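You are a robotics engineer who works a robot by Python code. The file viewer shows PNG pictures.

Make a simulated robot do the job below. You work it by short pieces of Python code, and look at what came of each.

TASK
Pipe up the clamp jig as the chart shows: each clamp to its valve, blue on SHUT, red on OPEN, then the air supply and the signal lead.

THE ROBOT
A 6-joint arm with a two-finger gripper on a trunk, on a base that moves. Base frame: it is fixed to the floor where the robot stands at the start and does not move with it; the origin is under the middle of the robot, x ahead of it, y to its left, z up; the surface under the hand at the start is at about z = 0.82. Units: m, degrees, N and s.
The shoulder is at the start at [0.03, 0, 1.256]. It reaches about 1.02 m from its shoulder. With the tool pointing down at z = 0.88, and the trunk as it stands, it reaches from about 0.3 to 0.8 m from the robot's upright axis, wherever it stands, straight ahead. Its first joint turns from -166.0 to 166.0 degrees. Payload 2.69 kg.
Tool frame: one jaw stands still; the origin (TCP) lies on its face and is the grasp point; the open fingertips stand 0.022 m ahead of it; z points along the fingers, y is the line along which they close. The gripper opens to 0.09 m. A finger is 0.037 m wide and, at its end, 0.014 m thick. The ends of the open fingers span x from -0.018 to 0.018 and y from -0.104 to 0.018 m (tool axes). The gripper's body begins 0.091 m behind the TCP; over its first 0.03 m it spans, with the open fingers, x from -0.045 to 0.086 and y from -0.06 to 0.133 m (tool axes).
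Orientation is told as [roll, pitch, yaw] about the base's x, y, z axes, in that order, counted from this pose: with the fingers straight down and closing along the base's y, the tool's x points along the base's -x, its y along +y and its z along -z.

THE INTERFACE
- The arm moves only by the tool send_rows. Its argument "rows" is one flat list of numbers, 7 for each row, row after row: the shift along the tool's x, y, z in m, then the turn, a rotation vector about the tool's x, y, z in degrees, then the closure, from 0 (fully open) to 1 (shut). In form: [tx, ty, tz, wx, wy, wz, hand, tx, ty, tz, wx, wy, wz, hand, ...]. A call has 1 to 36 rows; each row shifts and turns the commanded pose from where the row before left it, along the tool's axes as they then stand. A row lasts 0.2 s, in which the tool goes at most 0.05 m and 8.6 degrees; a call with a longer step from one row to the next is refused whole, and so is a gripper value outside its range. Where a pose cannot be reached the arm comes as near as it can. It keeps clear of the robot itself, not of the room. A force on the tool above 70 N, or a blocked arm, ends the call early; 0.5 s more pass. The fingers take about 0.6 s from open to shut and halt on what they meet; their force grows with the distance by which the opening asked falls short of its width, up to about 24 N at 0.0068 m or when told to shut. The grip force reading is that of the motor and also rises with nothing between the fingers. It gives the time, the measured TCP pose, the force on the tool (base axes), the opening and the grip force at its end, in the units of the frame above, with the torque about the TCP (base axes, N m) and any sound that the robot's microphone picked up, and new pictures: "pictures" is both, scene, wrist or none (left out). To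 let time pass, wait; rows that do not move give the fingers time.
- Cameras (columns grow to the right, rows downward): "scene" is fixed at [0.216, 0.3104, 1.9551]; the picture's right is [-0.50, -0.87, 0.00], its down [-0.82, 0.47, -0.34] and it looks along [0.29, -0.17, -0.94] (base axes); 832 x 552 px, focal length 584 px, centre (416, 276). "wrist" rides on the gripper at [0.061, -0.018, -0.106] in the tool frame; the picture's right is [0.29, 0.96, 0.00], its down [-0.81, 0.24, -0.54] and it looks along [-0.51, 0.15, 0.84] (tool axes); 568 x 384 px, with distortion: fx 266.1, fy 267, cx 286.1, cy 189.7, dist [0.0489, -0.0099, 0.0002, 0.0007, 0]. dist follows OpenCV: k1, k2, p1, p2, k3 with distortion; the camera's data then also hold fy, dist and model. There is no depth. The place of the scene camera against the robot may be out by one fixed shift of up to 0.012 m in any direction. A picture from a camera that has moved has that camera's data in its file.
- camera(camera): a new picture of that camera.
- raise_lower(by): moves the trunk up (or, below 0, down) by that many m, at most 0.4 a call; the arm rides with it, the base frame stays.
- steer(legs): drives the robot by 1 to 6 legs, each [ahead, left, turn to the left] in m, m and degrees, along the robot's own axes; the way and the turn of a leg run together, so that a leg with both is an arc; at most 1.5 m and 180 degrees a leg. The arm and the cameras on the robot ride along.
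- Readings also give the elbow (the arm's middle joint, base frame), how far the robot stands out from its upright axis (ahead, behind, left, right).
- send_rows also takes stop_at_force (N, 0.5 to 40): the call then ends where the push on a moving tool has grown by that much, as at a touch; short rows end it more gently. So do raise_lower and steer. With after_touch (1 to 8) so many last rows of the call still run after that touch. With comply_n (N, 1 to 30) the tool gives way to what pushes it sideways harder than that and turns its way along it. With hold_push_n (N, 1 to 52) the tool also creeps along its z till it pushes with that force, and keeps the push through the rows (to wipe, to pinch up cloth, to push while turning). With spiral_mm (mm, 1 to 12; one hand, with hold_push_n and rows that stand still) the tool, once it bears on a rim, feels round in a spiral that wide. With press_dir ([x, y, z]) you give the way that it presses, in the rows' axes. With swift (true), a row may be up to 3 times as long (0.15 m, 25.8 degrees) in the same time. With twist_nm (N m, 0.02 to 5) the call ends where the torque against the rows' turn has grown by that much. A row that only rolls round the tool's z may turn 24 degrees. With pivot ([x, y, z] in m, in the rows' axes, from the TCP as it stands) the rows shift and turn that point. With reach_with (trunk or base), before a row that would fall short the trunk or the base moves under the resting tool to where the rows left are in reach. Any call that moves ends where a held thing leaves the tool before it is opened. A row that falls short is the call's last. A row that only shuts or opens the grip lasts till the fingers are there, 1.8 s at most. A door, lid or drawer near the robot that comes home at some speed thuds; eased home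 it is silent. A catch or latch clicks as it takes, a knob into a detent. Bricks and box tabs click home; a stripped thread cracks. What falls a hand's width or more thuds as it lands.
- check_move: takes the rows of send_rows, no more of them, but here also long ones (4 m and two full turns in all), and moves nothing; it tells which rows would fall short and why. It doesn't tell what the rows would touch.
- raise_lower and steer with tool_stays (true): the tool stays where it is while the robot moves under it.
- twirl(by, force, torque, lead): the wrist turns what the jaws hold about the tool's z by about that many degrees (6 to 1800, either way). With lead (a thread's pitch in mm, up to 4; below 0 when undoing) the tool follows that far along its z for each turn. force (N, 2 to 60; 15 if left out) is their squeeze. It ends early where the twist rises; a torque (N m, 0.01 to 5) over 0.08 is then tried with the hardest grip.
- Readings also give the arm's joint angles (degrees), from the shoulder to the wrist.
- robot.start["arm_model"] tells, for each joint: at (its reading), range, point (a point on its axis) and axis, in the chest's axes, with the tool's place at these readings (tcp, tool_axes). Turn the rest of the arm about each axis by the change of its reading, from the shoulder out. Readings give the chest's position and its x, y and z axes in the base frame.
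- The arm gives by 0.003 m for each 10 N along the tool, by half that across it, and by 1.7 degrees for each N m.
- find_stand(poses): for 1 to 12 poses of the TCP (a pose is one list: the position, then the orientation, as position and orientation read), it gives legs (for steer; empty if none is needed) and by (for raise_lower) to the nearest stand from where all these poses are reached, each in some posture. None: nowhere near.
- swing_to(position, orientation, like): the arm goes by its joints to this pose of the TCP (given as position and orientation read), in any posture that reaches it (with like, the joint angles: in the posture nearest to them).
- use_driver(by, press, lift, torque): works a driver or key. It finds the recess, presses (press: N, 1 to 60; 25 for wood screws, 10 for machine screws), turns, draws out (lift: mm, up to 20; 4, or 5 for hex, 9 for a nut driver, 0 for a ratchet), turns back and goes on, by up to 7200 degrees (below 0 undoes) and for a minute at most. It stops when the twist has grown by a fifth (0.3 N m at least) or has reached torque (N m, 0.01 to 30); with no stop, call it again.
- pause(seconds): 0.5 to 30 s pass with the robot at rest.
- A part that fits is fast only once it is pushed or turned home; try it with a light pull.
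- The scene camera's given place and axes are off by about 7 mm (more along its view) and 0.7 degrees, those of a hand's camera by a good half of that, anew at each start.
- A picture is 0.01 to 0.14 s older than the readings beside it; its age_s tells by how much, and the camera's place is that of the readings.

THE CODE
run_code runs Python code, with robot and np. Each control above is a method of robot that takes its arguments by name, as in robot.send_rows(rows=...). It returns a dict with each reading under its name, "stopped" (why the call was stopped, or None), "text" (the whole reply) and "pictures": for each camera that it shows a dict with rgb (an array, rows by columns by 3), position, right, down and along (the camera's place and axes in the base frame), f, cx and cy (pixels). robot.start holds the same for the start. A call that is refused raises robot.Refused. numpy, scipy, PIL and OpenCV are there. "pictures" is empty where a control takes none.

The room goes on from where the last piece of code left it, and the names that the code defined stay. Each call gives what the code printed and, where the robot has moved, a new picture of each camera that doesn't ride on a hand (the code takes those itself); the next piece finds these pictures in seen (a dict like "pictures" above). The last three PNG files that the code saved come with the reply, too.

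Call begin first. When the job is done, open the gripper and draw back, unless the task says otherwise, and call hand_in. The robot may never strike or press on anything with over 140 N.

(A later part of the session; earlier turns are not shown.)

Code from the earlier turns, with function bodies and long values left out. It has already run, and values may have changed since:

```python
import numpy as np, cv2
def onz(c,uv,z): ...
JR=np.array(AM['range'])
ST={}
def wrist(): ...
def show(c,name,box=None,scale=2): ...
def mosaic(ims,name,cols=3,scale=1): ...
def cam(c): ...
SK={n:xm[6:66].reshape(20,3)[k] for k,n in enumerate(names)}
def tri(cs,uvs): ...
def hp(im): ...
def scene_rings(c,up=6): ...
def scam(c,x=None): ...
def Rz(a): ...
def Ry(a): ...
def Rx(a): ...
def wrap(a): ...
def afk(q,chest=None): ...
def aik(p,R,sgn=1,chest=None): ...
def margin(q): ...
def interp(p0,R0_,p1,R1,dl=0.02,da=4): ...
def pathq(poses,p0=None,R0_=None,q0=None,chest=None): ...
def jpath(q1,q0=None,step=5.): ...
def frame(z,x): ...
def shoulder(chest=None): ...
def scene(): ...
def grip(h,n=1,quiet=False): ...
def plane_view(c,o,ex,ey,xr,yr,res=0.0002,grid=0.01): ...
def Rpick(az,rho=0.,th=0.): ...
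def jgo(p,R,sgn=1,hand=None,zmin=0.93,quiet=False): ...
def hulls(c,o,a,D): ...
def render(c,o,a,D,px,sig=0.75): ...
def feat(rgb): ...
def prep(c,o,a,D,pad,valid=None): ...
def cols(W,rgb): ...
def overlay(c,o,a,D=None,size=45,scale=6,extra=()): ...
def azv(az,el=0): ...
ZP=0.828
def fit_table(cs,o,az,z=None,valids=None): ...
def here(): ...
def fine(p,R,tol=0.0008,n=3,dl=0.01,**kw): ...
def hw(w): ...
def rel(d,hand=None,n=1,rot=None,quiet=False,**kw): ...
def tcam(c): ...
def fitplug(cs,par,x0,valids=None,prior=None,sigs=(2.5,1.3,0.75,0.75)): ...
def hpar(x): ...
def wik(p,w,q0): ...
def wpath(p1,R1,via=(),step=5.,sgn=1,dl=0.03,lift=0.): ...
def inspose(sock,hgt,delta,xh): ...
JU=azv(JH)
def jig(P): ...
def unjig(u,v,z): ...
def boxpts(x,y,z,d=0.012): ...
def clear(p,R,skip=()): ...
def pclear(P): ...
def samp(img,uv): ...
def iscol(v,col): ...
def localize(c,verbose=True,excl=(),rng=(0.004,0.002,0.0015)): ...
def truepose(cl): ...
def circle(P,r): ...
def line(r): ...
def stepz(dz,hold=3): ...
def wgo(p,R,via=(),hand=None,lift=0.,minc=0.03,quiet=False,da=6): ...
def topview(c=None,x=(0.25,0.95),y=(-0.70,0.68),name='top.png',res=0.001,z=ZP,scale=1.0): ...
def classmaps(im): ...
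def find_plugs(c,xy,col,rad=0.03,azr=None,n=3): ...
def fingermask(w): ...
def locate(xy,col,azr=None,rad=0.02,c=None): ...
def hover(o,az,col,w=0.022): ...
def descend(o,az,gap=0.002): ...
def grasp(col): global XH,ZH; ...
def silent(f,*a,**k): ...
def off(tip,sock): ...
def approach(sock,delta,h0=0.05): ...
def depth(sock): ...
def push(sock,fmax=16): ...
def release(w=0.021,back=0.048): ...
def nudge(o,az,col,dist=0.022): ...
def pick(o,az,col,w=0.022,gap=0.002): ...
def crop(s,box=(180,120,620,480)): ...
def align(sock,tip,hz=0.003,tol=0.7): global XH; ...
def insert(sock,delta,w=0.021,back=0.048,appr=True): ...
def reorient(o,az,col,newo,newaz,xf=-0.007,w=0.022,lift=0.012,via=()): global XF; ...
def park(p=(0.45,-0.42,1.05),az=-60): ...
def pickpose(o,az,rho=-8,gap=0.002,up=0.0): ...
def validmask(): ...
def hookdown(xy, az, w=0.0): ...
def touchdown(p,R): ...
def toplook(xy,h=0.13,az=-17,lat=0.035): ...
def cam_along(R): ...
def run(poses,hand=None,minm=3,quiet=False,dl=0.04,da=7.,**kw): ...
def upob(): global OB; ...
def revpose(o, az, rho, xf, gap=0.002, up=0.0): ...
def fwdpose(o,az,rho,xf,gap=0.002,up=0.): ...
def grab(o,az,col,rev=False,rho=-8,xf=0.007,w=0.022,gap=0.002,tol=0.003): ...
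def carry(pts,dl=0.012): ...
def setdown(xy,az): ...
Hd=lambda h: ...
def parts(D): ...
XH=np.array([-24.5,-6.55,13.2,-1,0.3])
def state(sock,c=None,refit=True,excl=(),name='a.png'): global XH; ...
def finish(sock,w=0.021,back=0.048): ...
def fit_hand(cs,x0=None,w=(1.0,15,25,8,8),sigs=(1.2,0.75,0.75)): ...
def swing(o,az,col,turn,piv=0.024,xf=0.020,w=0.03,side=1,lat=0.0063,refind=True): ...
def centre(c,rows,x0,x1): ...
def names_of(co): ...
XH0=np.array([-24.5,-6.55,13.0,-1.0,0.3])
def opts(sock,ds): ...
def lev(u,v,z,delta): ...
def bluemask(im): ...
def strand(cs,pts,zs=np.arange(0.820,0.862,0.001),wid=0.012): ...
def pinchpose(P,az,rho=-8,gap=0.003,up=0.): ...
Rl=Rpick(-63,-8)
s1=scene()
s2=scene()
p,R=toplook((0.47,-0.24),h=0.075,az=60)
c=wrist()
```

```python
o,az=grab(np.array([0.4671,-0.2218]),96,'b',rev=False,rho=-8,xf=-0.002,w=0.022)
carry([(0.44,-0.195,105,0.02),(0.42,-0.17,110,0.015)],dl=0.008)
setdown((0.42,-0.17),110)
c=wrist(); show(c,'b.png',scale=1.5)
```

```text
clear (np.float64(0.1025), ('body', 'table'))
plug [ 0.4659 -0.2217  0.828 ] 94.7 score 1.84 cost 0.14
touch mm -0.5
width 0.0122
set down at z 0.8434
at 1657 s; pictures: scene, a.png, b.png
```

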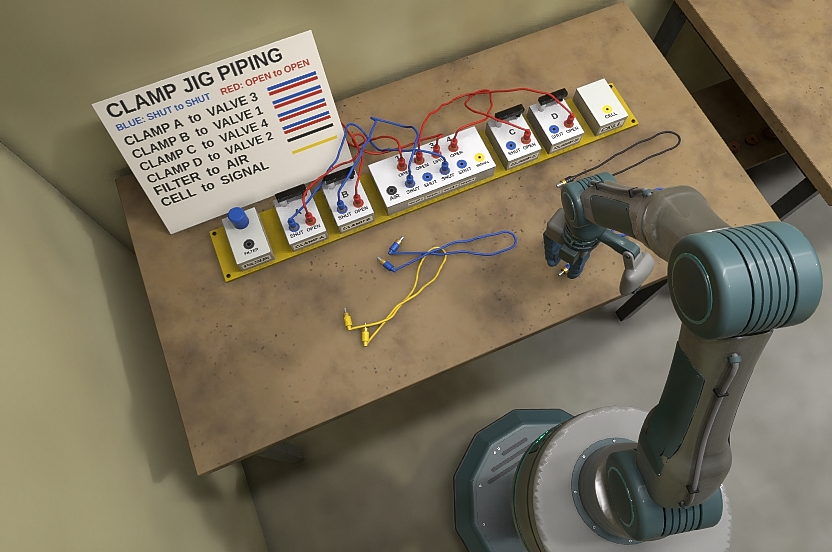

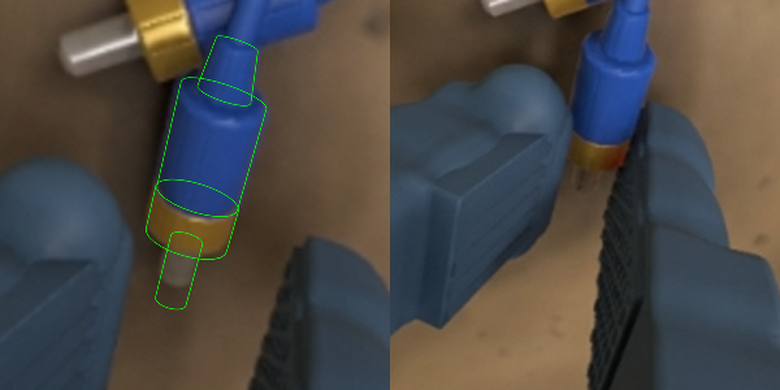

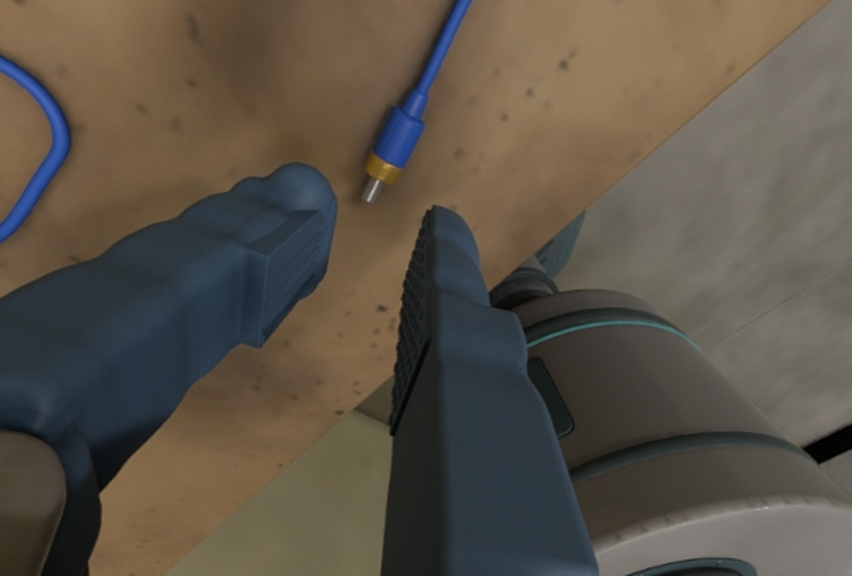

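```python
def opts(sock,ds):
    for d in ds:
        p,R=inspose(SK[sock],0.0,d,XH0); q=aik(p,R); p2,R2=inspose(SK[sock],0.06,d,XH0); q2=aik(p2,R2)
        print(sock,d,q.round(0),round(margin(q),1),round(margin(q2),1),clear(p,R),clear(p,R,['fing']))
opts('S4',(-25,-20,-16,5,10,13,17,20)); opts('CS',(-8,-5,0,3,6,10)); opts('S2',(-20,-15,-12,15,17,20,23));opts('DS',(-15,-10,-5,0,3))
o,az=locate(np.array([0.42,-0.17]),'b',(80,140),0.02,c=c)
pick(o,az,'b')
```

```text
S4 -25 [  -3.   55.    0.  112. -144.   79.   -9.] 20.1 20.8 (np.float64(-0.005), ('fing', 13)) (np.float64(0.0287), ('body', 'table'))
S4 -20 [  -0.   54.    0.  114. -151.   79.   -7.] 12.6 13.2 (np.float64(-0.0037), ('fing', 13)) (np.float64(0.0287), ('body', 'table'))
S4 -16 [   2.   54.    0.  115. -158.   79.   -5.] 6.5 6.9 (np.float64(-0.004), ('fing', 13)) (np.float64(0.0287), ('body', 'table'))
S4 5 [ 13.  54.   0. 116. 169.  80.   1.] -5.5 -5.3 (np.float64(-0.0063), ('fing', 13)) (np.float64(0.0287), ('body', 'table'))
S4 10 [ 16.  54.   0. 115. 162.  79.   2.] 2.3 2.7 (np.float64(-0.0063), ('fing', 13)) (np.float64(0.0287), ('body', 'table'))
S4 13 [ 17.  54.   0. 114. 157.  79.   3.] 6.9 7.4 (np.float64(-0.0043), ('fing', 13)) (np.float64(0.0221), ('side', 0))
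S4 17 [ 19.  55.   0. 113. 151.  79.   5.] 13.0 13.6 (np.float64(-0.0016), ('fing', 13)) (np.float64(0.0114), ('side', 0))
S4 20 [ 20.  55.   0. 112. 147.  78.   6.] 17.5 18.2 (np.float64(0.0004), ('fing', 13)) (np.float64(0.0033), ('side', 0))
CS -8 [ 20.  54.   0. 114. 175.  78.  -0.] -11.2 -11.0 (np.float64(0.0006), ('fing', 6)) (np.float64(0.0285), ('body', 'table'))
CS -5 [ 22.  54.   0. 114. 170.  78.   1.] -6.5 -6.2 (np.float64(0.0009), ('fing', 6)) (np.float64(0.0285), ('body', 'table'))
CS 0 [ 25.  55.   0. 113. 163.  78.   3.] 1.3 1.7 (np.float64(0.0016), ('fing', 6)) (np.float64(0.0285), ('body', 'table'))
CS 3 [ 26.  55.   0. 112. 158.  78.   4.] 5.9 6.5 (np.float64(0.0015), ('fing', 6)) (np.float64(0.0285), ('body', 'table'))
CS 6 [ 28.  55.   0. 111. 153.  77.   5.] 10.5 11.1 (np.float64(0.0014), ('fing', 6)) (np.float64(0.0285), ('body', 'table'))
CS 10 [ 29.  56.   0. 110. 147.  77.   7.] 16.5 17.3 (np.float64(0.0014), ('fing', 6)) (np.float64(0.0285), ('body', 'table'))
S2 -20 [ -10.   55.    0.  110. -142.   78.  -10.] 22.3 23.1 (np.float64(-0.0037), ('fing', 15)) (np.float64(0.0287), ('body', 'table'))
S2 -15 [  -7.   55.    0.  113. -149.   79.   -8.] 14.8 15.5 (np.float64(-0.0047), ('fing', 15)) (np.float64(0.0287), ('body', 'table'))
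S2 -12 [  -6.   54.    0.  114. -154.   79.   -6.] 10.3 10.8 (np.float64(-0.0068), ('fing', 15)) (np.float64(0.0287), ('body', 'table'))
S2 15 [  8.  54.   0. 115. 164.  79.   2.] -0.1 0.3 (np.float64(-0.0029), ('fing', 15)) (np.float64(0.0169), ('side', 0))
S2 17 [  9.  54.   0. 114. 161.  79.   3.] 3.0 3.5 (np.float64(-0.0016), ('fing', 15)) (np.float64(0.0115), ('side', 0))
S2 20 [ 11.  54.   0. 114. 156.  79.   4.] 7.7 8.2 (np.float64(0.0004), ('fing', 15)) (np.float64(0.0034), ('side', 0))
S2 23 [ 12.  55.   0. 112. 152.  78.   5.] 12.2 12.8 (np.float64(-0.0048), ('side', 0)) (np.float64(-0.0048), ('side', 0))
DS -15 [ 29.  56.   0. 109. 174.  75.   1.] -9.6 -9.4 (np.float64(0.0002), ('fing', 10)) (np.float64(0.0283), ('body', 'table'))
DS -10 [ 31.  56.   0. 109. 166.  75.   3.] -1.8 -1.4 (np.float64(0.0005), ('fing', 10)) (np.float64(0.0283), ('body', 'table'))
DS -5 [ 34.  56.   0. 107. 158.  74.   5.] 5.9 6.5 (np.float64(0.0009), ('fing', 10)) (np.float64(0.0283), ('body', 'table'))
DS 0 [ 36.  57.   0. 105. 151.  74.   8.] 13.5 14.2 (np.float64(0.0016), ('fing', 10)) (np.float64(0.0283), ('body', 'table'))
DS 3 [ 37.  57.   0. 104. 146.  74.   9.] 17.9 18.8 (np.float64(0.0015), ('fing', 10)) (np.float64(0.0283), ('body', 'table'))
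plug [ 0.4231 -0.1736  0.828 ] 97.2 score 1.93 cost 0.09
plug [ 0.4229 -0.1737  0.828 ] 96.8 score 1.61 cost 0.11
err before descent [  0.2   0.7 -16.1]
t 1663.5 p [0.4198, -0.2005, 0.8417] F [-0.3, 0.9, 1.1] T [-0.01, 0.0, 0.0] w 0.022 ["stopped in row 13: the force on the tool changed by as much as was asked; the commanded pose now lies on the row's line, as far along as the tool got"]
touch height mm -0.6
t 1664.7 p [0.4189, -0.1999, 0.8435] F [-0.6, 0.5, 1.0] T [0.02, -0.01, -0.01] w 0.0104 ['mean force: [-0.32, 0.14, 0.02]']
hand [-26.03  -6.37  15.08   0.01   0.26] 0.33 w 0.0104
at 1666 s; pictures: scene, a.png
```

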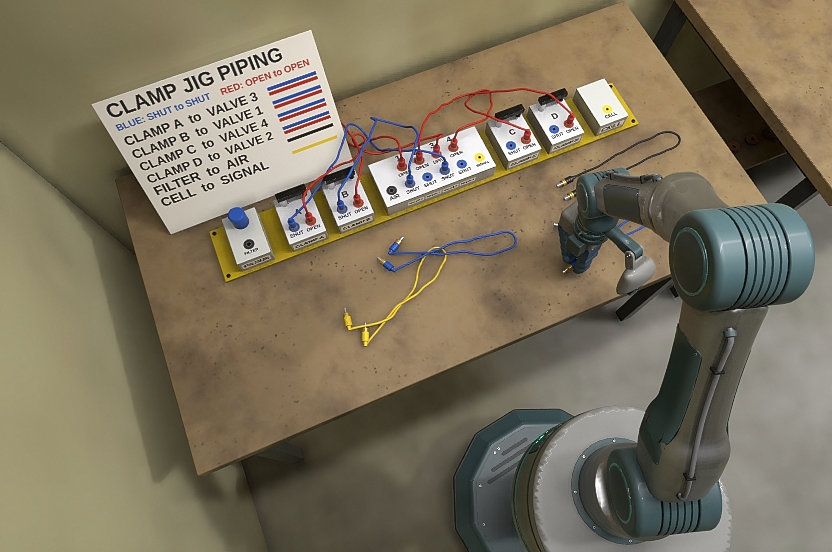

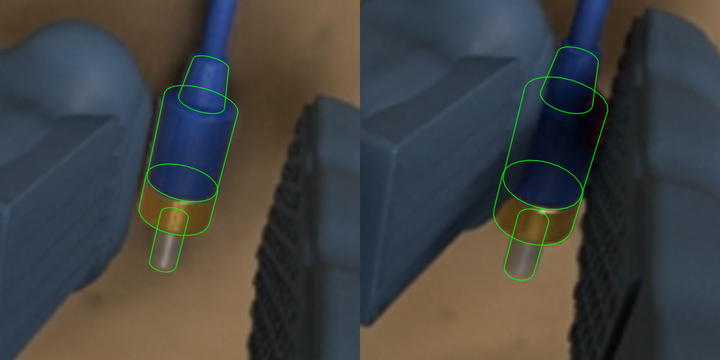

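```python
XH[0]=-25.0; XH[2]=14.6
run([(np.array([0.43,-0.27,1.05]),ST['R']),(np.array([0.43,-0.33,1.25]),Rpick(80,-8))],quiet=True,dl=0.015)
s1=scene()
p=np.array([0.43,-0.48,1.47]); R=Hd(-48+35); print(aik(p,R).round(0))
P,Q=wpath(p,R); print(pclear(P),pathq(P)[1])
for k in range(0,len(P),3): print(P[k][0].round(2),'cable dir',P[k][1][:,0].round(2),'z',P[k][1][:,2].round(2),Q[k].round(0))
show(crop(s1,(380,60,830,400)),'b.png',scale=2)
```

```text
[69.  5.  0. 88. 92. 56. 86.]
(np.float64(0.3849), ('fing', 10)) 14.321787886583436
[ 0.43 -0.33  1.26] cable dir [-0.28 -0.96 -0.01] z [-0.09  0.04 -1.  ] [  38.   19.    0.   66.   -1.  100. -113.]
[ 0.43 -0.34  1.27] cable dir [-0.56 -0.82 -0.1 ] z [ 0.06  0.08 -1.  ] [ 42.  17.   0.  66.   6.  97. -98.]
[ 0.43 -0.35  1.29] cable dir [-0.77 -0.6  -0.22] z [ 0.2   0.1  -0.97] [ 47.  16.   0.  67.  13.  93. -83.]
[ 0.43 -0.36  1.3 ] cable dir [-0.88 -0.3  -0.36] z [ 0.34  0.12 -0.93] [ 50.  14.   0.  68.  20.  90. -68.]
[ 0.43 -0.38  1.32] cable dir [-0.88  0.03 -0.47] z [ 0.47  0.12 -0.88] [ 54.  13.   0.  69.  27.  87. -53.]
[ 0.43 -0.39  1.34] cable dir [-0.78  0.36 -0.51] z [ 0.58  0.12 -0.81] [ 57.  12.   0.  71.  34.  83. -38.]
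[ 0.43 -0.4   1.35] cable dir [-0.6   0.65 -0.47] z [ 0.68  0.1  -0.72] [ 60.  11.   0.  73.  41.  80. -23.]
[ 0.43 -0.41  1.37] cable dir [-0.36  0.87 -0.34] z [ 0.77  0.07 -0.63] [63.  9.  0. 76. 48. 77. -8.]
[ 0.43 -0.42  1.38] cable dir [-0.13  0.98 -0.13] z [ 0.85  0.04 -0.53] [65.  8.  0. 78. 55. 73.  6.]
[ 0.43 -0.43  1.4 ] cable dir [0.07 0.99 0.14] z [ 0.9   0.   -0.43] [67.  8.  0. 80. 62. 70. 21.]
[ 0.43 -0.44  1.42] cable dir [0.19 0.88 0.43] z [ 0.94 -0.05 -0.33] [68.  7.  0. 82. 69. 67. 36.]
[ 0.43 -0.45  1.43] cable dir [0.23 0.68 0.69] z [ 0.97 -0.1  -0.22] [69.  6.  0. 85. 76. 63. 51.]
[ 0.43 -0.47  1.45] cable dir [0.18 0.41 0.89] z [ 0.98 -0.15 -0.12] [69.  6.  0. 86. 83. 60. 66.]
[ 0.43 -0.48  1.46] cable dir [0.05 0.1  0.99] z [ 0.98 -0.21 -0.03] [69.  5.  0. 88. 90. 57. 81.]
at 1673 s; pictures: scene, b.png
```

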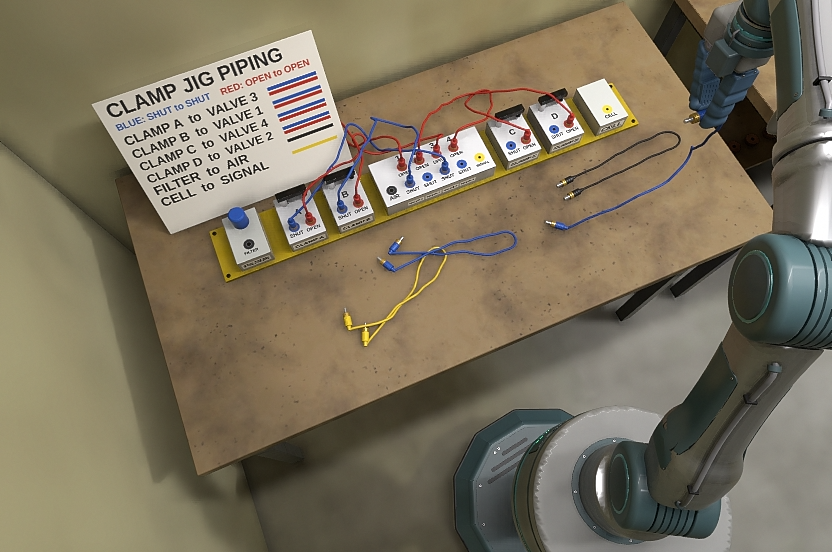

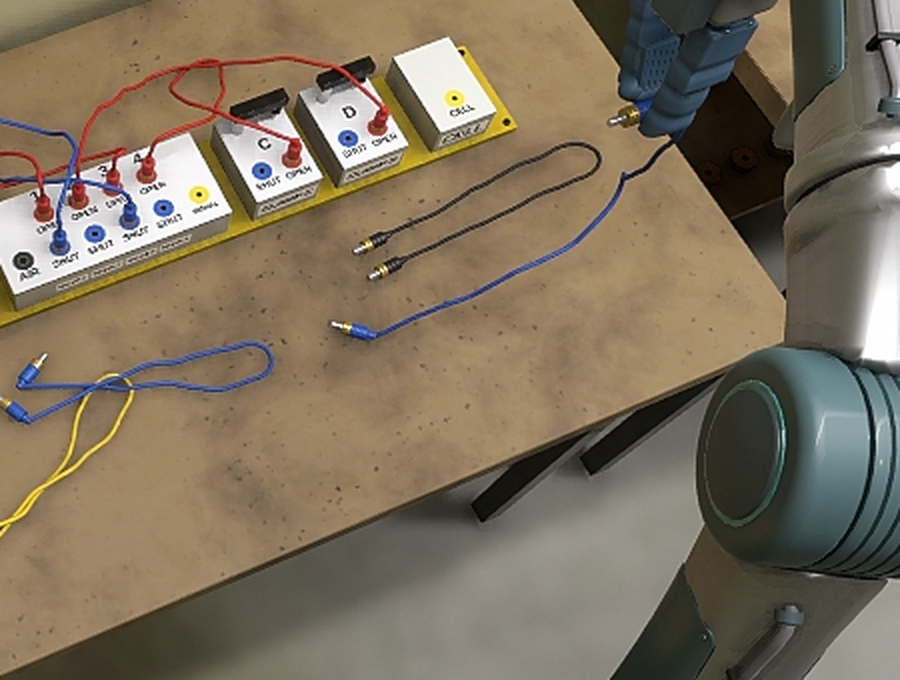

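```python
def wj(p,w,q0=None):
    q=wik(np.array(p,float),np.array(w,float),aik(ST['p'],ST['R']) if q0 is None else q0); return afk(q)[:2]
def wjpath(keys,step=5.,dl=0.02):
    q=aik(ST['p'],ST['R']); p0=ST['p'].copy(); w0=q[4:].copy(); P=[]
    for p1,w1 in keys:
        p1=np.array(p1,float); w1=np.array(w1,float); n=int(max(np.abs(w1-w0).max()/step,np.linalg.norm(p1-p0)/dl))+1
        for t in np.arange(1,n+1)/n:
            q=wik(p0+(p1-p0)*t,w0+(w1-w0)*t,q); P.append(afk(q)[:2])
        p0,w0=p1,w1
    return P
keys=[((0.43,-0.38,1.36),(0,95,0)),((0.43,-0.42,1.40),(5,92,150)),((0.43,-0.48,1.47),(92,56,88))]
P=wjpath(keys); print(pclear(P),pathq(P)[1],len(P))
for k in range(0,len(P),5): print(P[k][0].round(2),'cable dir',P[k][1][:,0].round(2),'z',P[k][1][:,2].round(2),'down in tool',(-P[k][1][2]).round(2))
run(P,quiet=True,da=6); robot.pause(seconds=1)
s1=scene(); show(crop(s1,(380,0,830,340)),'b.png',scale=2); show(wrist(),'a.png',scale=1.5)
```

```text
(np.float64(0.3835), ('fing', 10)) 13.928913979304795 73
[ 0.43 -0.33  1.25] cable dir [-0.26 -0.97  0.02] z [-0.12  0.02 -0.99] down in tool [-0.02 -0.12  0.99]
[ 0.43 -0.34  1.28] cable dir [-0.65 -0.76  0.05] z [-0.05 -0.02 -1.  ] down in tool [-0.05 -0.03  1.  ]
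[ 0.43 -0.35  1.3 ] cable dir [-0.92 -0.4   0.01] z [ 0.01 -0.06 -1.  ] down in tool [-0.01  0.06  1.  ]
[ 0.43 -0.36  1.32] cable dir [-1.    0.04 -0.08] z [ 0.08 -0.1  -0.99] down in tool [0.08 0.09 0.99]
[ 0.43 -0.37  1.35] cable dir [-0.87  0.45 -0.19] z [ 0.14 -0.14 -0.98] down in tool [0.19 0.06 0.98]
[ 0.43 -0.38  1.36] cable dir [-0.58  0.78 -0.25] z [ 0.19 -0.17 -0.97] down in tool [ 0.25 -0.05  0.97]
[ 0.43 -0.39  1.37] cable dir [-0.18  0.96 -0.22] z [ 0.21 -0.18 -0.96] down in tool [ 0.22 -0.17  0.96]
[ 0.43 -0.4   1.38] cable dir [ 0.24  0.96 -0.13] z [ 0.23 -0.19 -0.95] down in tool [ 0.13 -0.27  0.95]
[ 0.43 -0.4   1.38] cable dir [0.61 0.79 0.  ] z [ 0.26 -0.2  -0.95] down in tool [-0.   -0.32  0.95]
[ 0.43 -0.41  1.39] cable dir [0.87 0.48 0.15] z [ 0.28 -0.21 -0.94] down in tool [-0.15 -0.31  0.94]
[ 0.43 -0.41  1.39] cable dir [0.95 0.08 0.29] z [ 0.3  -0.22 -0.93] down in tool [-0.29 -0.23  0.93]
[ 0.43 -0.42  1.4 ] cable dir [ 0.88 -0.21  0.43] z [ 0.39 -0.2  -0.9 ] down in tool [-0.43 -0.1   0.9 ]
[ 0.43 -0.44  1.42] cable dir [ 0.71 -0.08  0.69] z [ 0.69 -0.1  -0.72] down in tool [-0.69 -0.01  0.72]
[ 0.43 -0.46  1.44] cable dir [ 0.43 -0.04  0.9 ] z [ 0.9  -0.07 -0.43] down in tool [-0.9   0.01  0.43]
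[ 0.43 -0.47  1.46] cable dir [ 0.11 -0.04  0.99] z [ 0.98 -0.16 -0.12] down in tool [-0.99  0.02  0.12]
at 1692 s; pictures: scene, b.png, a.png
```

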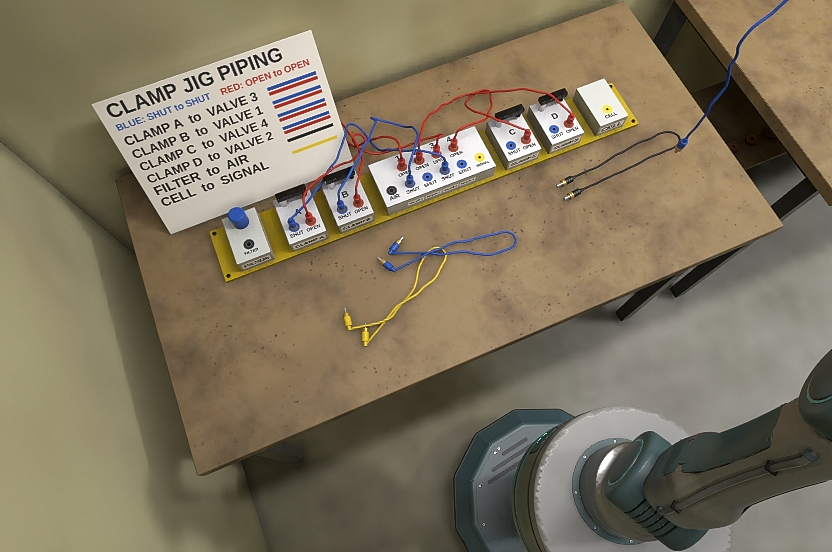

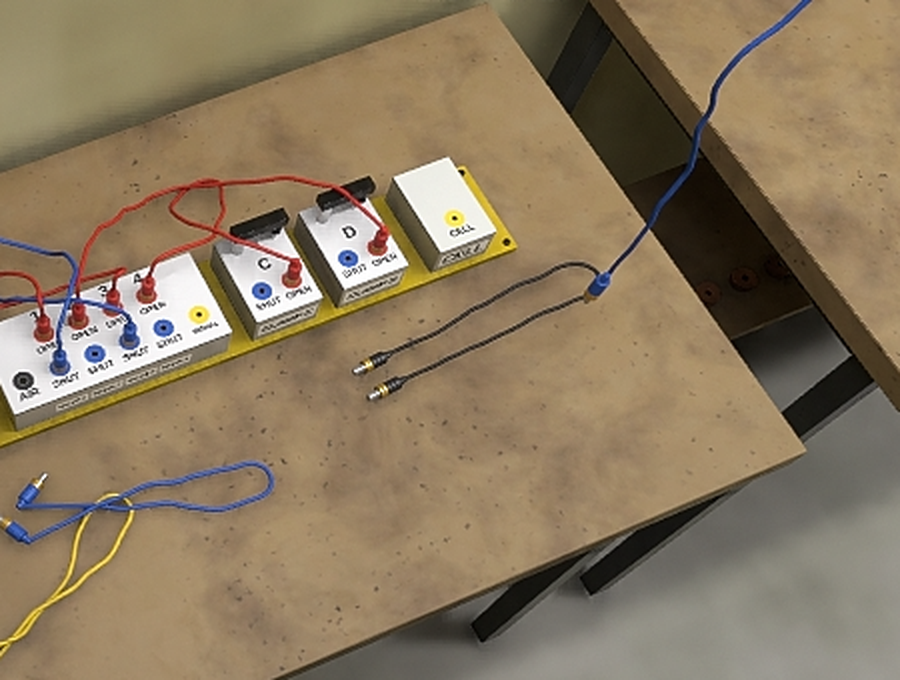

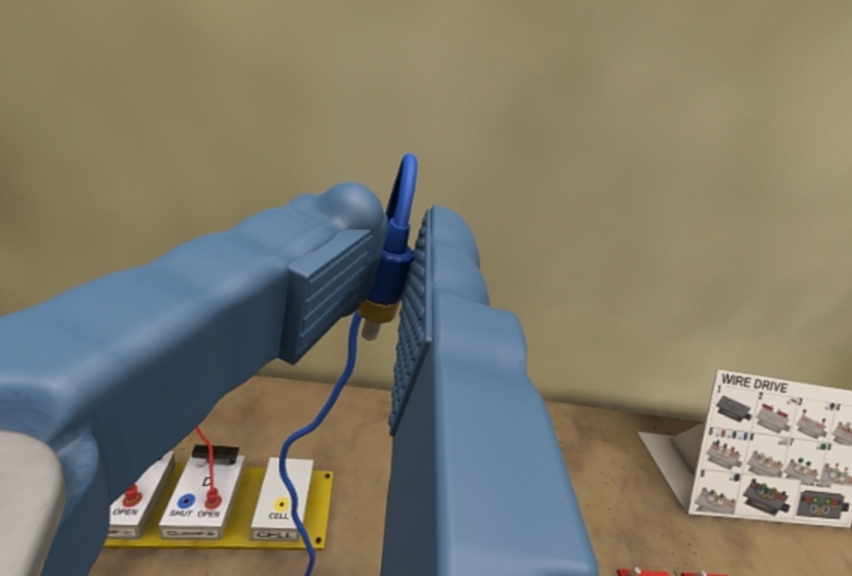

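```python
print(JR)
P=[(np.array([0.37,-0.52,1.44]),Hd(-20)),(np.array([0.37,-0.52,1.385]),Hd(-20)),(np.array([0.385,-0.43,1.32]),Hd(-15)),(np.array([0.43,-0.28,1.21]),Hd(-5)),(np.array([0.52,-0.14,1.09]),Hd(8))]
p,R=inspose(SK['S4'],0.10,17,XH); P+=[(p-0.07*JU+[0,0,0.02],R),(p-0.02*JU,R)]
for x in P: print(aik(*x).round(0),clear(*x))
print(pathq(P)[1])
run(P[:4],quiet=True,dl=0.015); s1=scene()
run(P[4:],quiet=True,dl=0.015); s2=scene()
mosaic([crop(s1,(380,60,800,360)),crop(s2,(380,60,800,360))],'b.png',cols=2,scale=1.8); show(wrist(),'a.png',scale=1.8)
```

```text
[[-164.  164.]
 [ -84.  118.]
 [   0.    0.]
 [   2.  147.]
 [-164.  164.]
 [-115.  115.]
 [-172.  172.]]
[75.  5.  0. 93. 96. 55. 80.] (np.float64(0.5715), ('body', 'table'))
[ 75.   6.   0. 101. 101.  57.  70.] (np.float64(0.5165), ('body', 'table'))
[ 71.  -1.   0. 118. 107.  60.  58.] (np.float64(0.4515), ('body', 'table'))
[ 57.  -3.   0. 140. 120.  66.  36.] (np.float64(0.3415), ('body', 'table'))
[ 34.  16.   0. 146. 137.  76.  13.] (np.float64(0.2215), ('body', 'table'))
[ 21.  34.   0. 129. 148.  75.   9.] (np.float64(0.1107), ('fing', 13))
[ 20.  40.   0. 120. 150.  73.  10.] (np.float64(0.0726), ('fing', 13))
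1.0823895022001864
Traceback (most recent call last):
  File "code148", line 8, in <module>
    run(P[4:],quiet=True,dl=0.015); s2=scene()
    ~~~^^^^^^^^^^^^^^^^^^^^^^^^^^^
  File "code78", line 4, in run
    if m<minm: raise RuntimeError(f'path margin {m}')
               ^^^^^^^^^^^^^^^^^^^^^^^^^^^^^^^^^^^^^^
RuntimeError: path margin 1.0318172900431648
at 1700 s; pictures: scene
```

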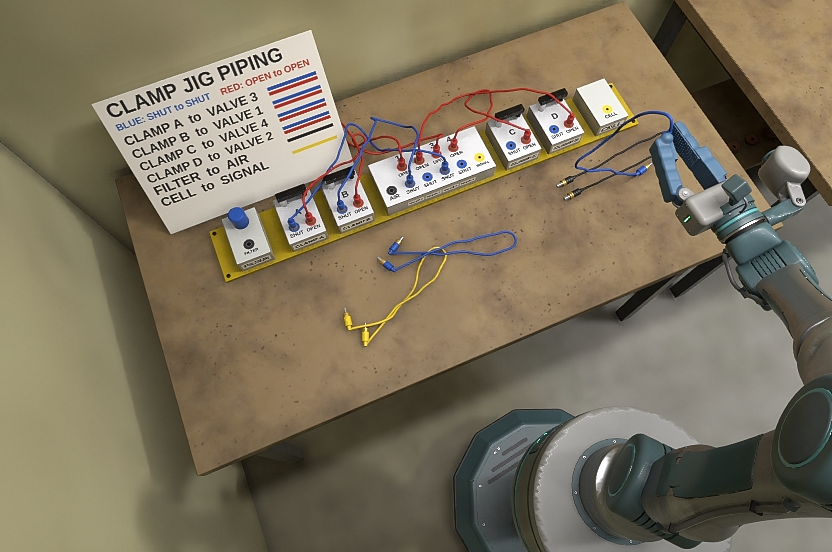

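```python
s2=scene(); show(crop(s2,(480,60,800,280)),'b.png',scale=4); show(wrist(),'a.png',scale=1.8)
print(onz(s2,np.array([641.,171.]),ZP),ST['p'])
```

```text
[ 0.5274 -0.4612  0.828 ] [ 0.434  -0.2795  1.2109]
at 1700 s; pictures: b.png, a.png
```

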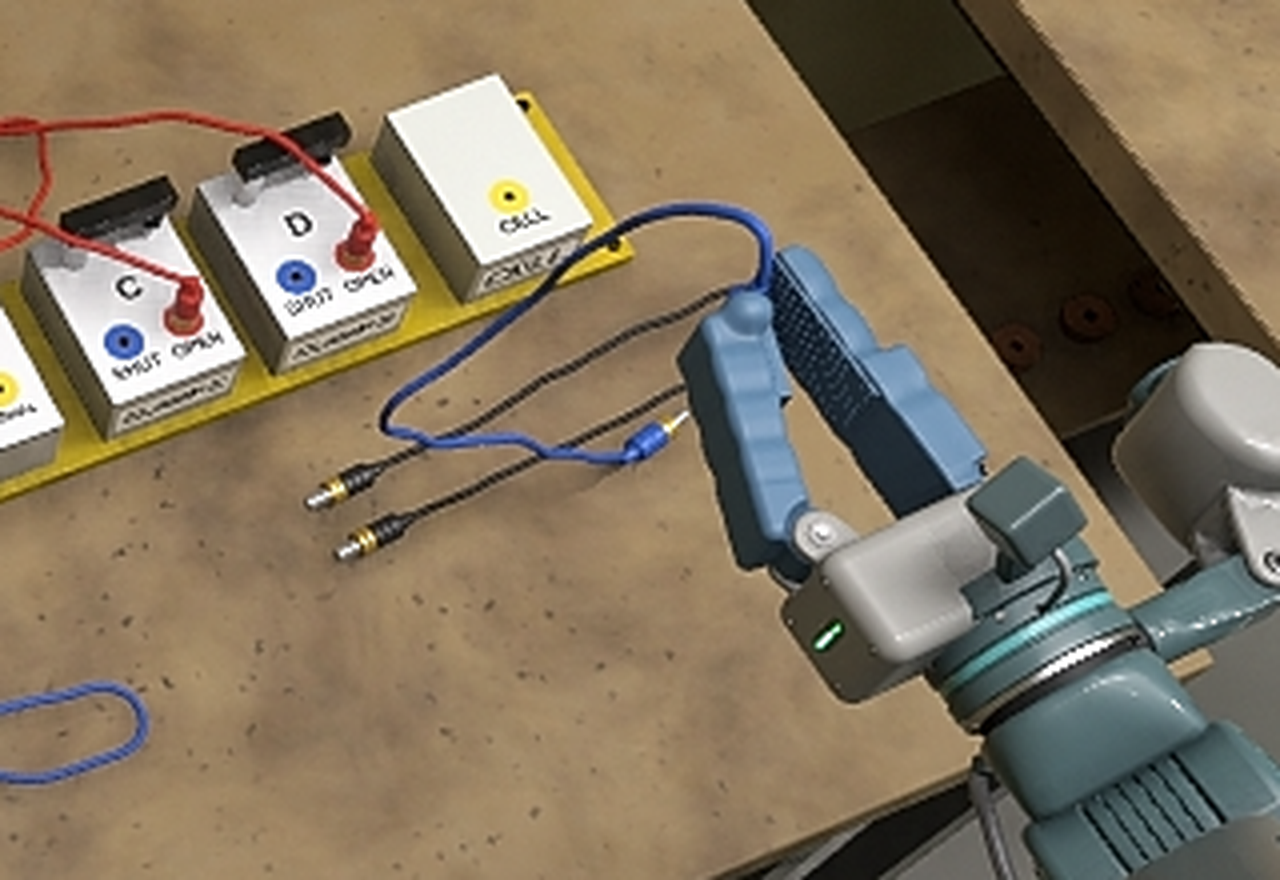

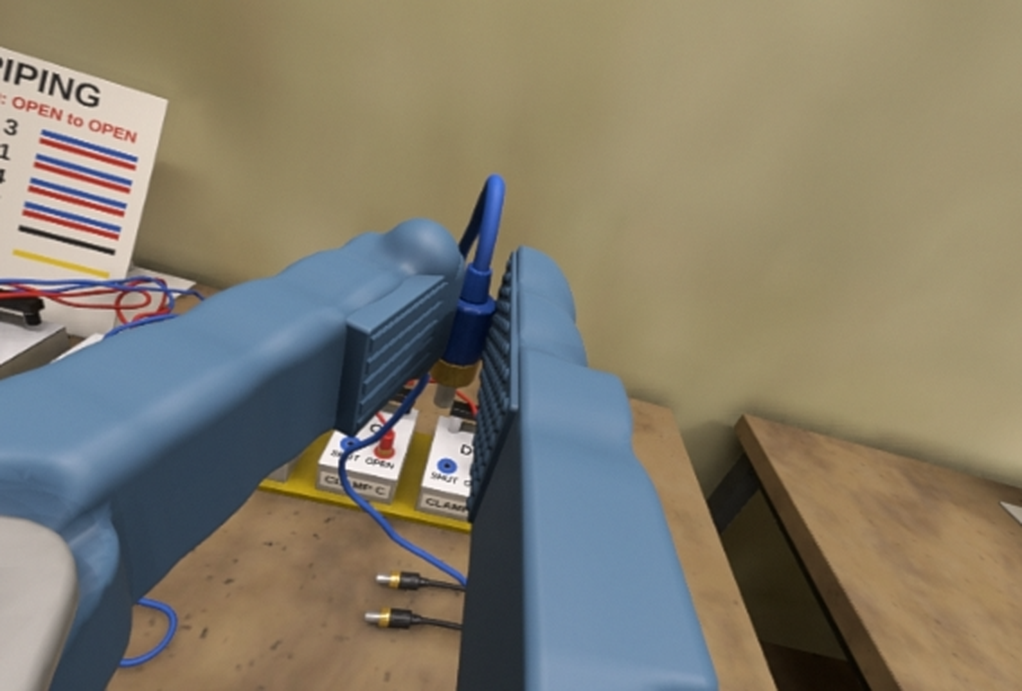

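```python
P=[(np.array([0.41,-0.40,1.38]),Hd(-12)),(np.array([0.37,-0.46,1.45]),Hd(-20)),(np.array([0.31,-0.50,1.44]),Hd(-32))]
print([aik(*x).round(0) for x in P],pathq(P)[1])
run(P,quiet=True,dl=0.012); robot.pause(seconds=1.5); s1=scene(); c=wrist()
run([(np.array([0.31,-0.50,1.385]),Hd(-32))],quiet=True,dl=0.008); s2=scene()
mosaic([crop(s1,(480,20,832,300)),crop(s2,(480,20,832,300))],'b.png',cols=2,scale=2.2); show(c,'a.png',scale=1.5)
```

```text
[array([ 67.,  -4.,   0., 113., 102.,  57.,  68.]), array([ 73.,  -3.,   0., 101.,  96.,  53.,  81.]), array([ 78.,  -5.,   0., 104.,  99.,  47.,  77.])] 8.898317845779786
at 1712 s; pictures: scene, b.png, a.png
```

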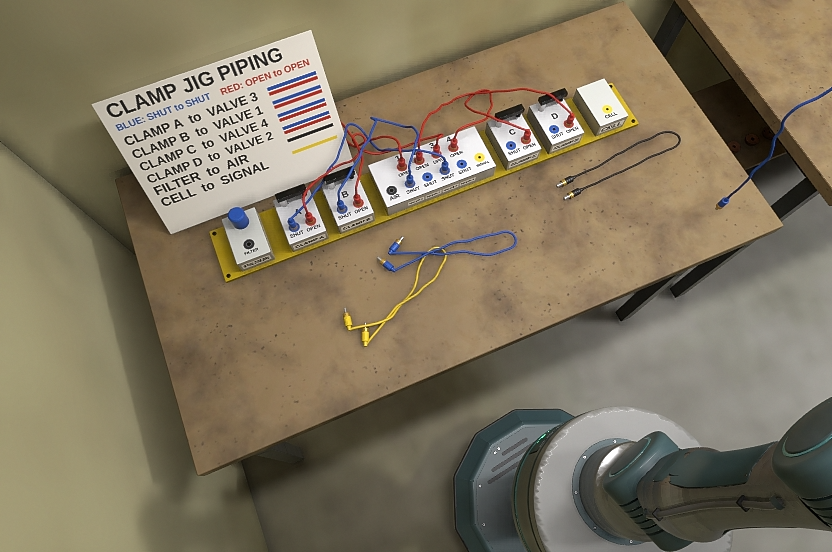

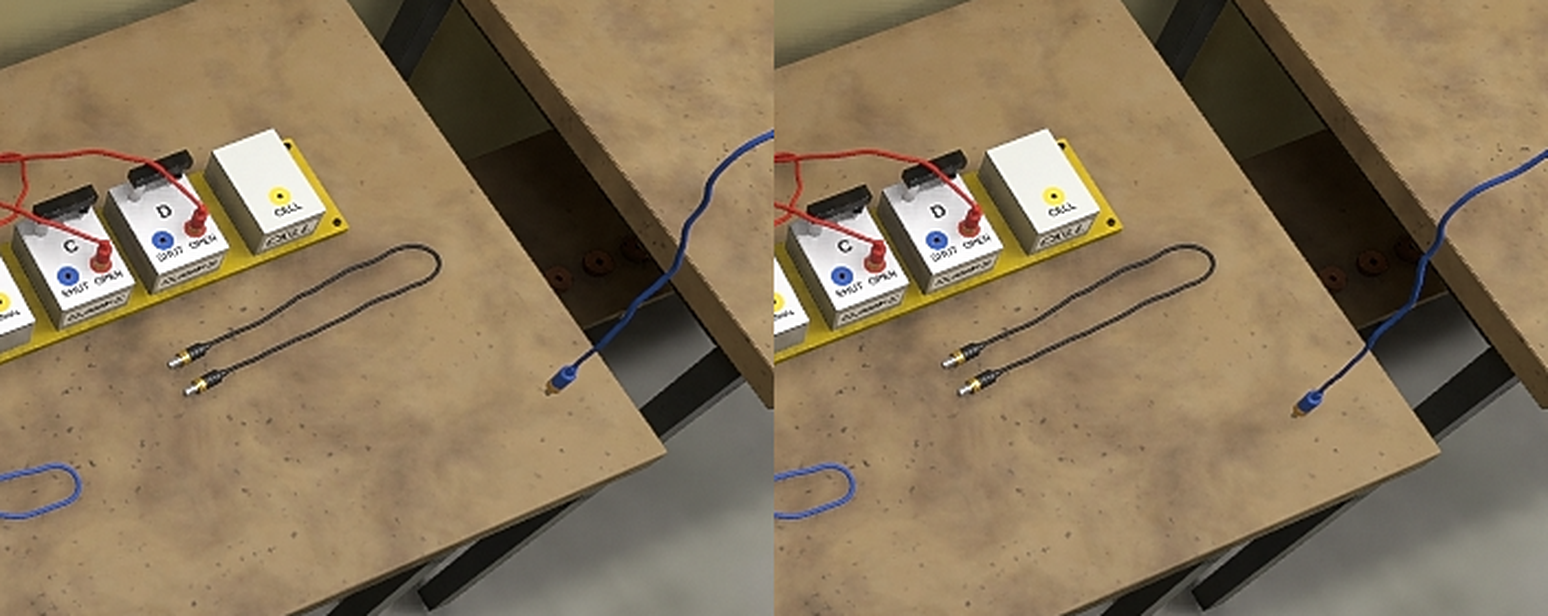

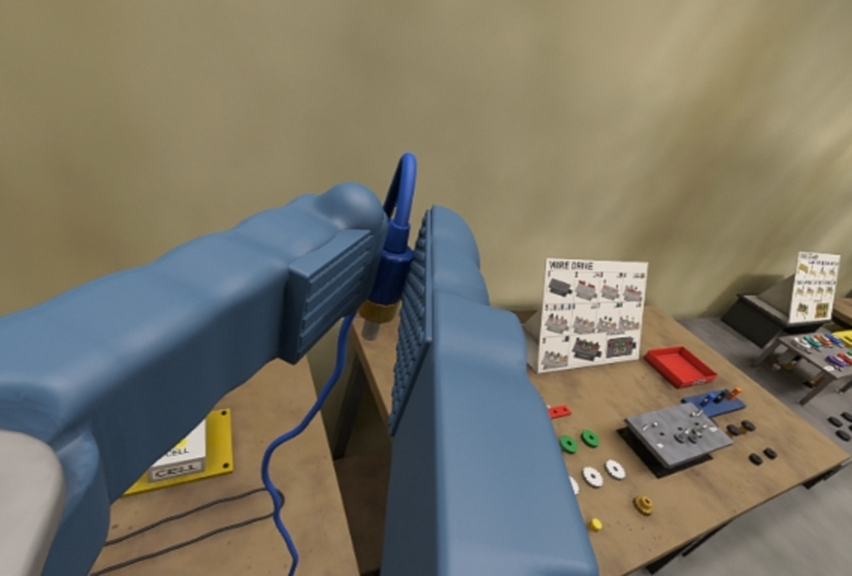

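```python
P=[(np.array([0.32,-0.49,1.345]),Hd(-30)),(np.array([0.33,-0.39,1.29]),Hd(-8)),(np.array([0.36,-0.25,1.21]),Hd(25)),(np.array([0.43,-0.09,1.11]),Hd(50)),(np.array([0.56,-0.08,1.05]),Hd(28))]
p,R=inspose(SK['S4'],0.10,17,XH); P+=[(p-0.07*JU+[0,0,0.02],R),(p-0.02*JU,R)]
for x in P: print(aik(*x).round(0),clear(*x))
print(pathq(P)[1])
if pathq(P)[1]>3:
    run(P[:4],quiet=True,dl=0.012,da=4); s1=scene()
    run(P[4:5],quiet=True,dl=0.012,da=4); s2=scene()
    mosaic([crop(s1,(380,60,800,360)),crop(s2,(380,60,800,360))],'b.png',cols=2,scale=1.8); show(wrist(),'a.png',scale=1.8)
```

```text
[ 77.  -3.   0. 117. 110.  52.  59.] (np.float64(0.4765), ('body', 'table'))
[ 80.  -2.   0. 125. 100.  75.  56.] (np.float64(0.4215), ('body', 'table'))
[ 72.   5.   0. 131.  85.  95.  44.] (np.float64(0.3415), ('body', 'table'))
[ 47.  18.   0. 136.  83.  93.  26.] (np.float64(0.2415), ('body', 'table'))
[ 30.  27.   0. 135. 120.  81.  15.] (np.float64(0.1777), ('side', 6))
[ 21.  34.   0. 129. 148.  76.   8.] (np.float64(0.1107), ('fing', 13))
[ 20.  40.   0. 120. 150.  73.  10.] (np.float64(0.0726), ('fing', 13))
10.363504286209263
at 1727 s; pictures: scene, b.png, a.png
```

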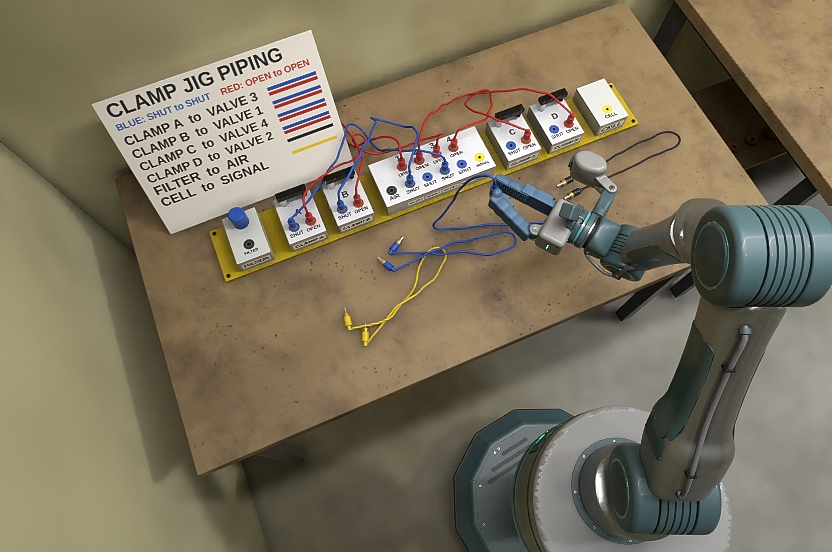

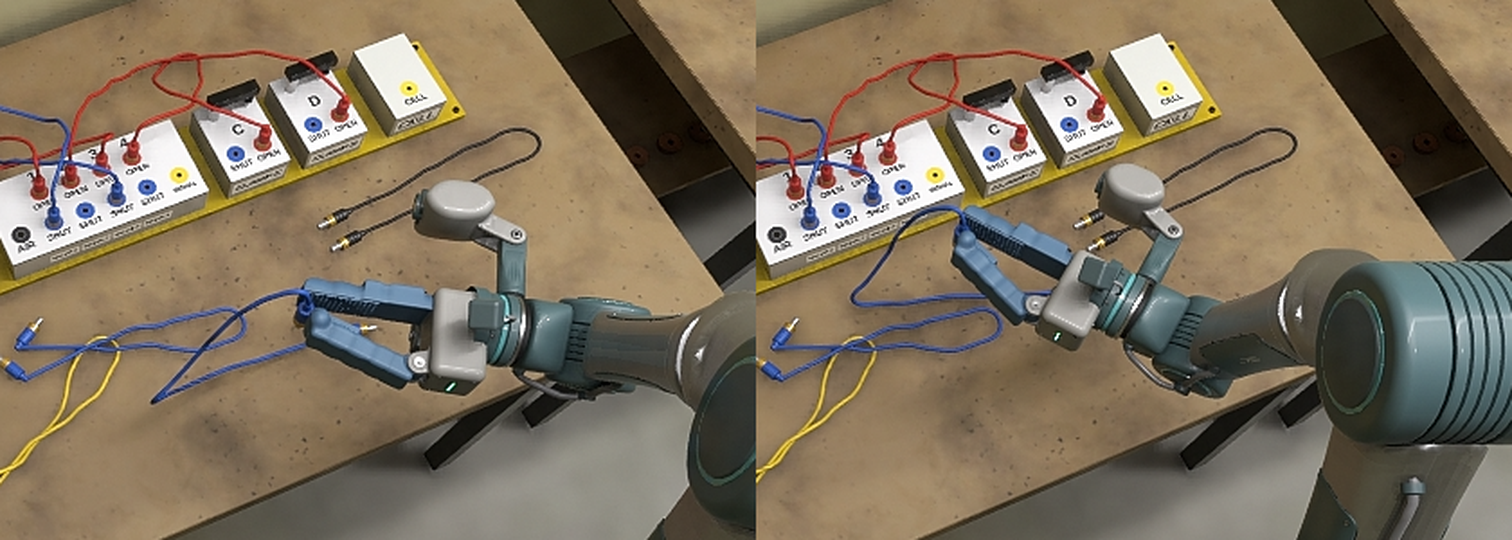

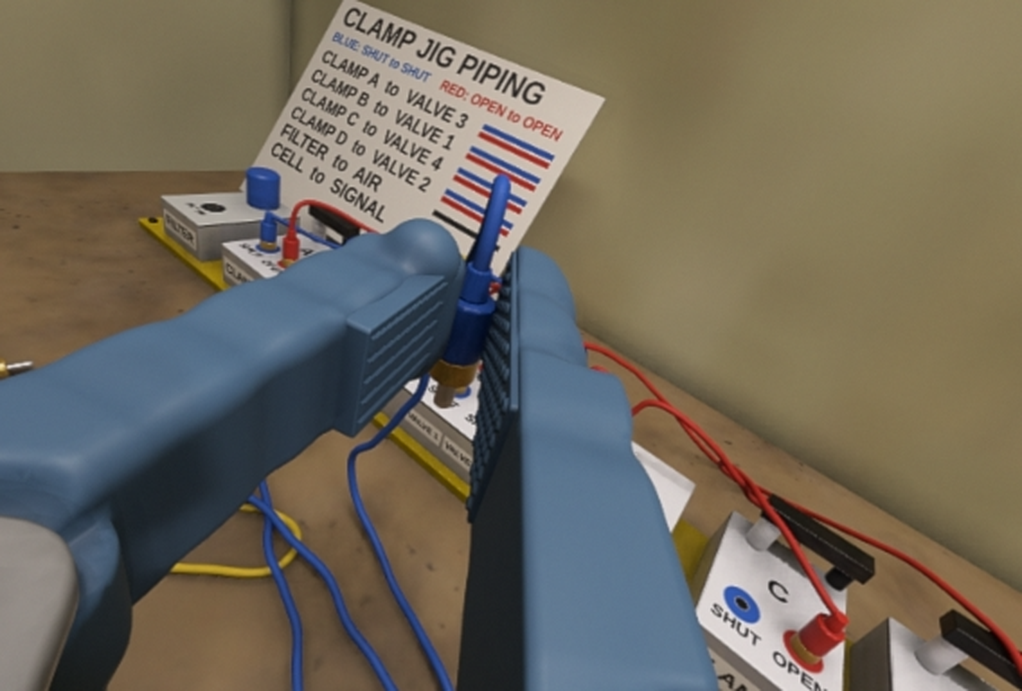

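```python
P=[(np.array([0.48,-0.20,1.25]),Hd(15)),(np.array([0.44,-0.33,1.36]),Hd(-8))]
P2=[(np.array([0.44,-0.33,1.38]),Hd(-8)@Rz(a)) for a in (30,60,85)]
P3=[(np.array([0.44,-0.33,1.38]),Hd(-8)@Rz(a)) for a in (50,20,0)]
print([aik(*x).round(0) for x in P+P2],pathq(P+P2+P3)[1],P2[-1][1][:,0])
run(P+P2,quiet=True,dl=0.012,da=5); robot.pause(seconds=1); s1=scene(); c1=wrist()
run(P3,quiet=True,dl=0.012,da=5); s2=scene(); c2=wrist()
mosaic([crop(s1,(480,0,832,300)),crop(s2,(480,0,832,300))],'b.png',cols=2,scale=2.2); mosaic([c1['rgb'],c2['rgb']],'a.png',cols=2,scale=1.3)
```

```text
[array([ 50.,  -2.,   0., 132., 107.,  71.,  47.]), array([ 60.,  -9.,   0., 120., 106.,  55.,  64.]), array([ 60.,  -9.,   0., 118., 104.,  54.,  97.]), array([ 60.,  -9.,   0., 118., 104.,  54., 127.]), array([ 60.,  -9.,   0., 118., 104.,  54., 152.])] 10.16578732433996 [-0.1386 -0.9865  0.0872]
at 1745 s; pictures: scene, b.png, a.png
```

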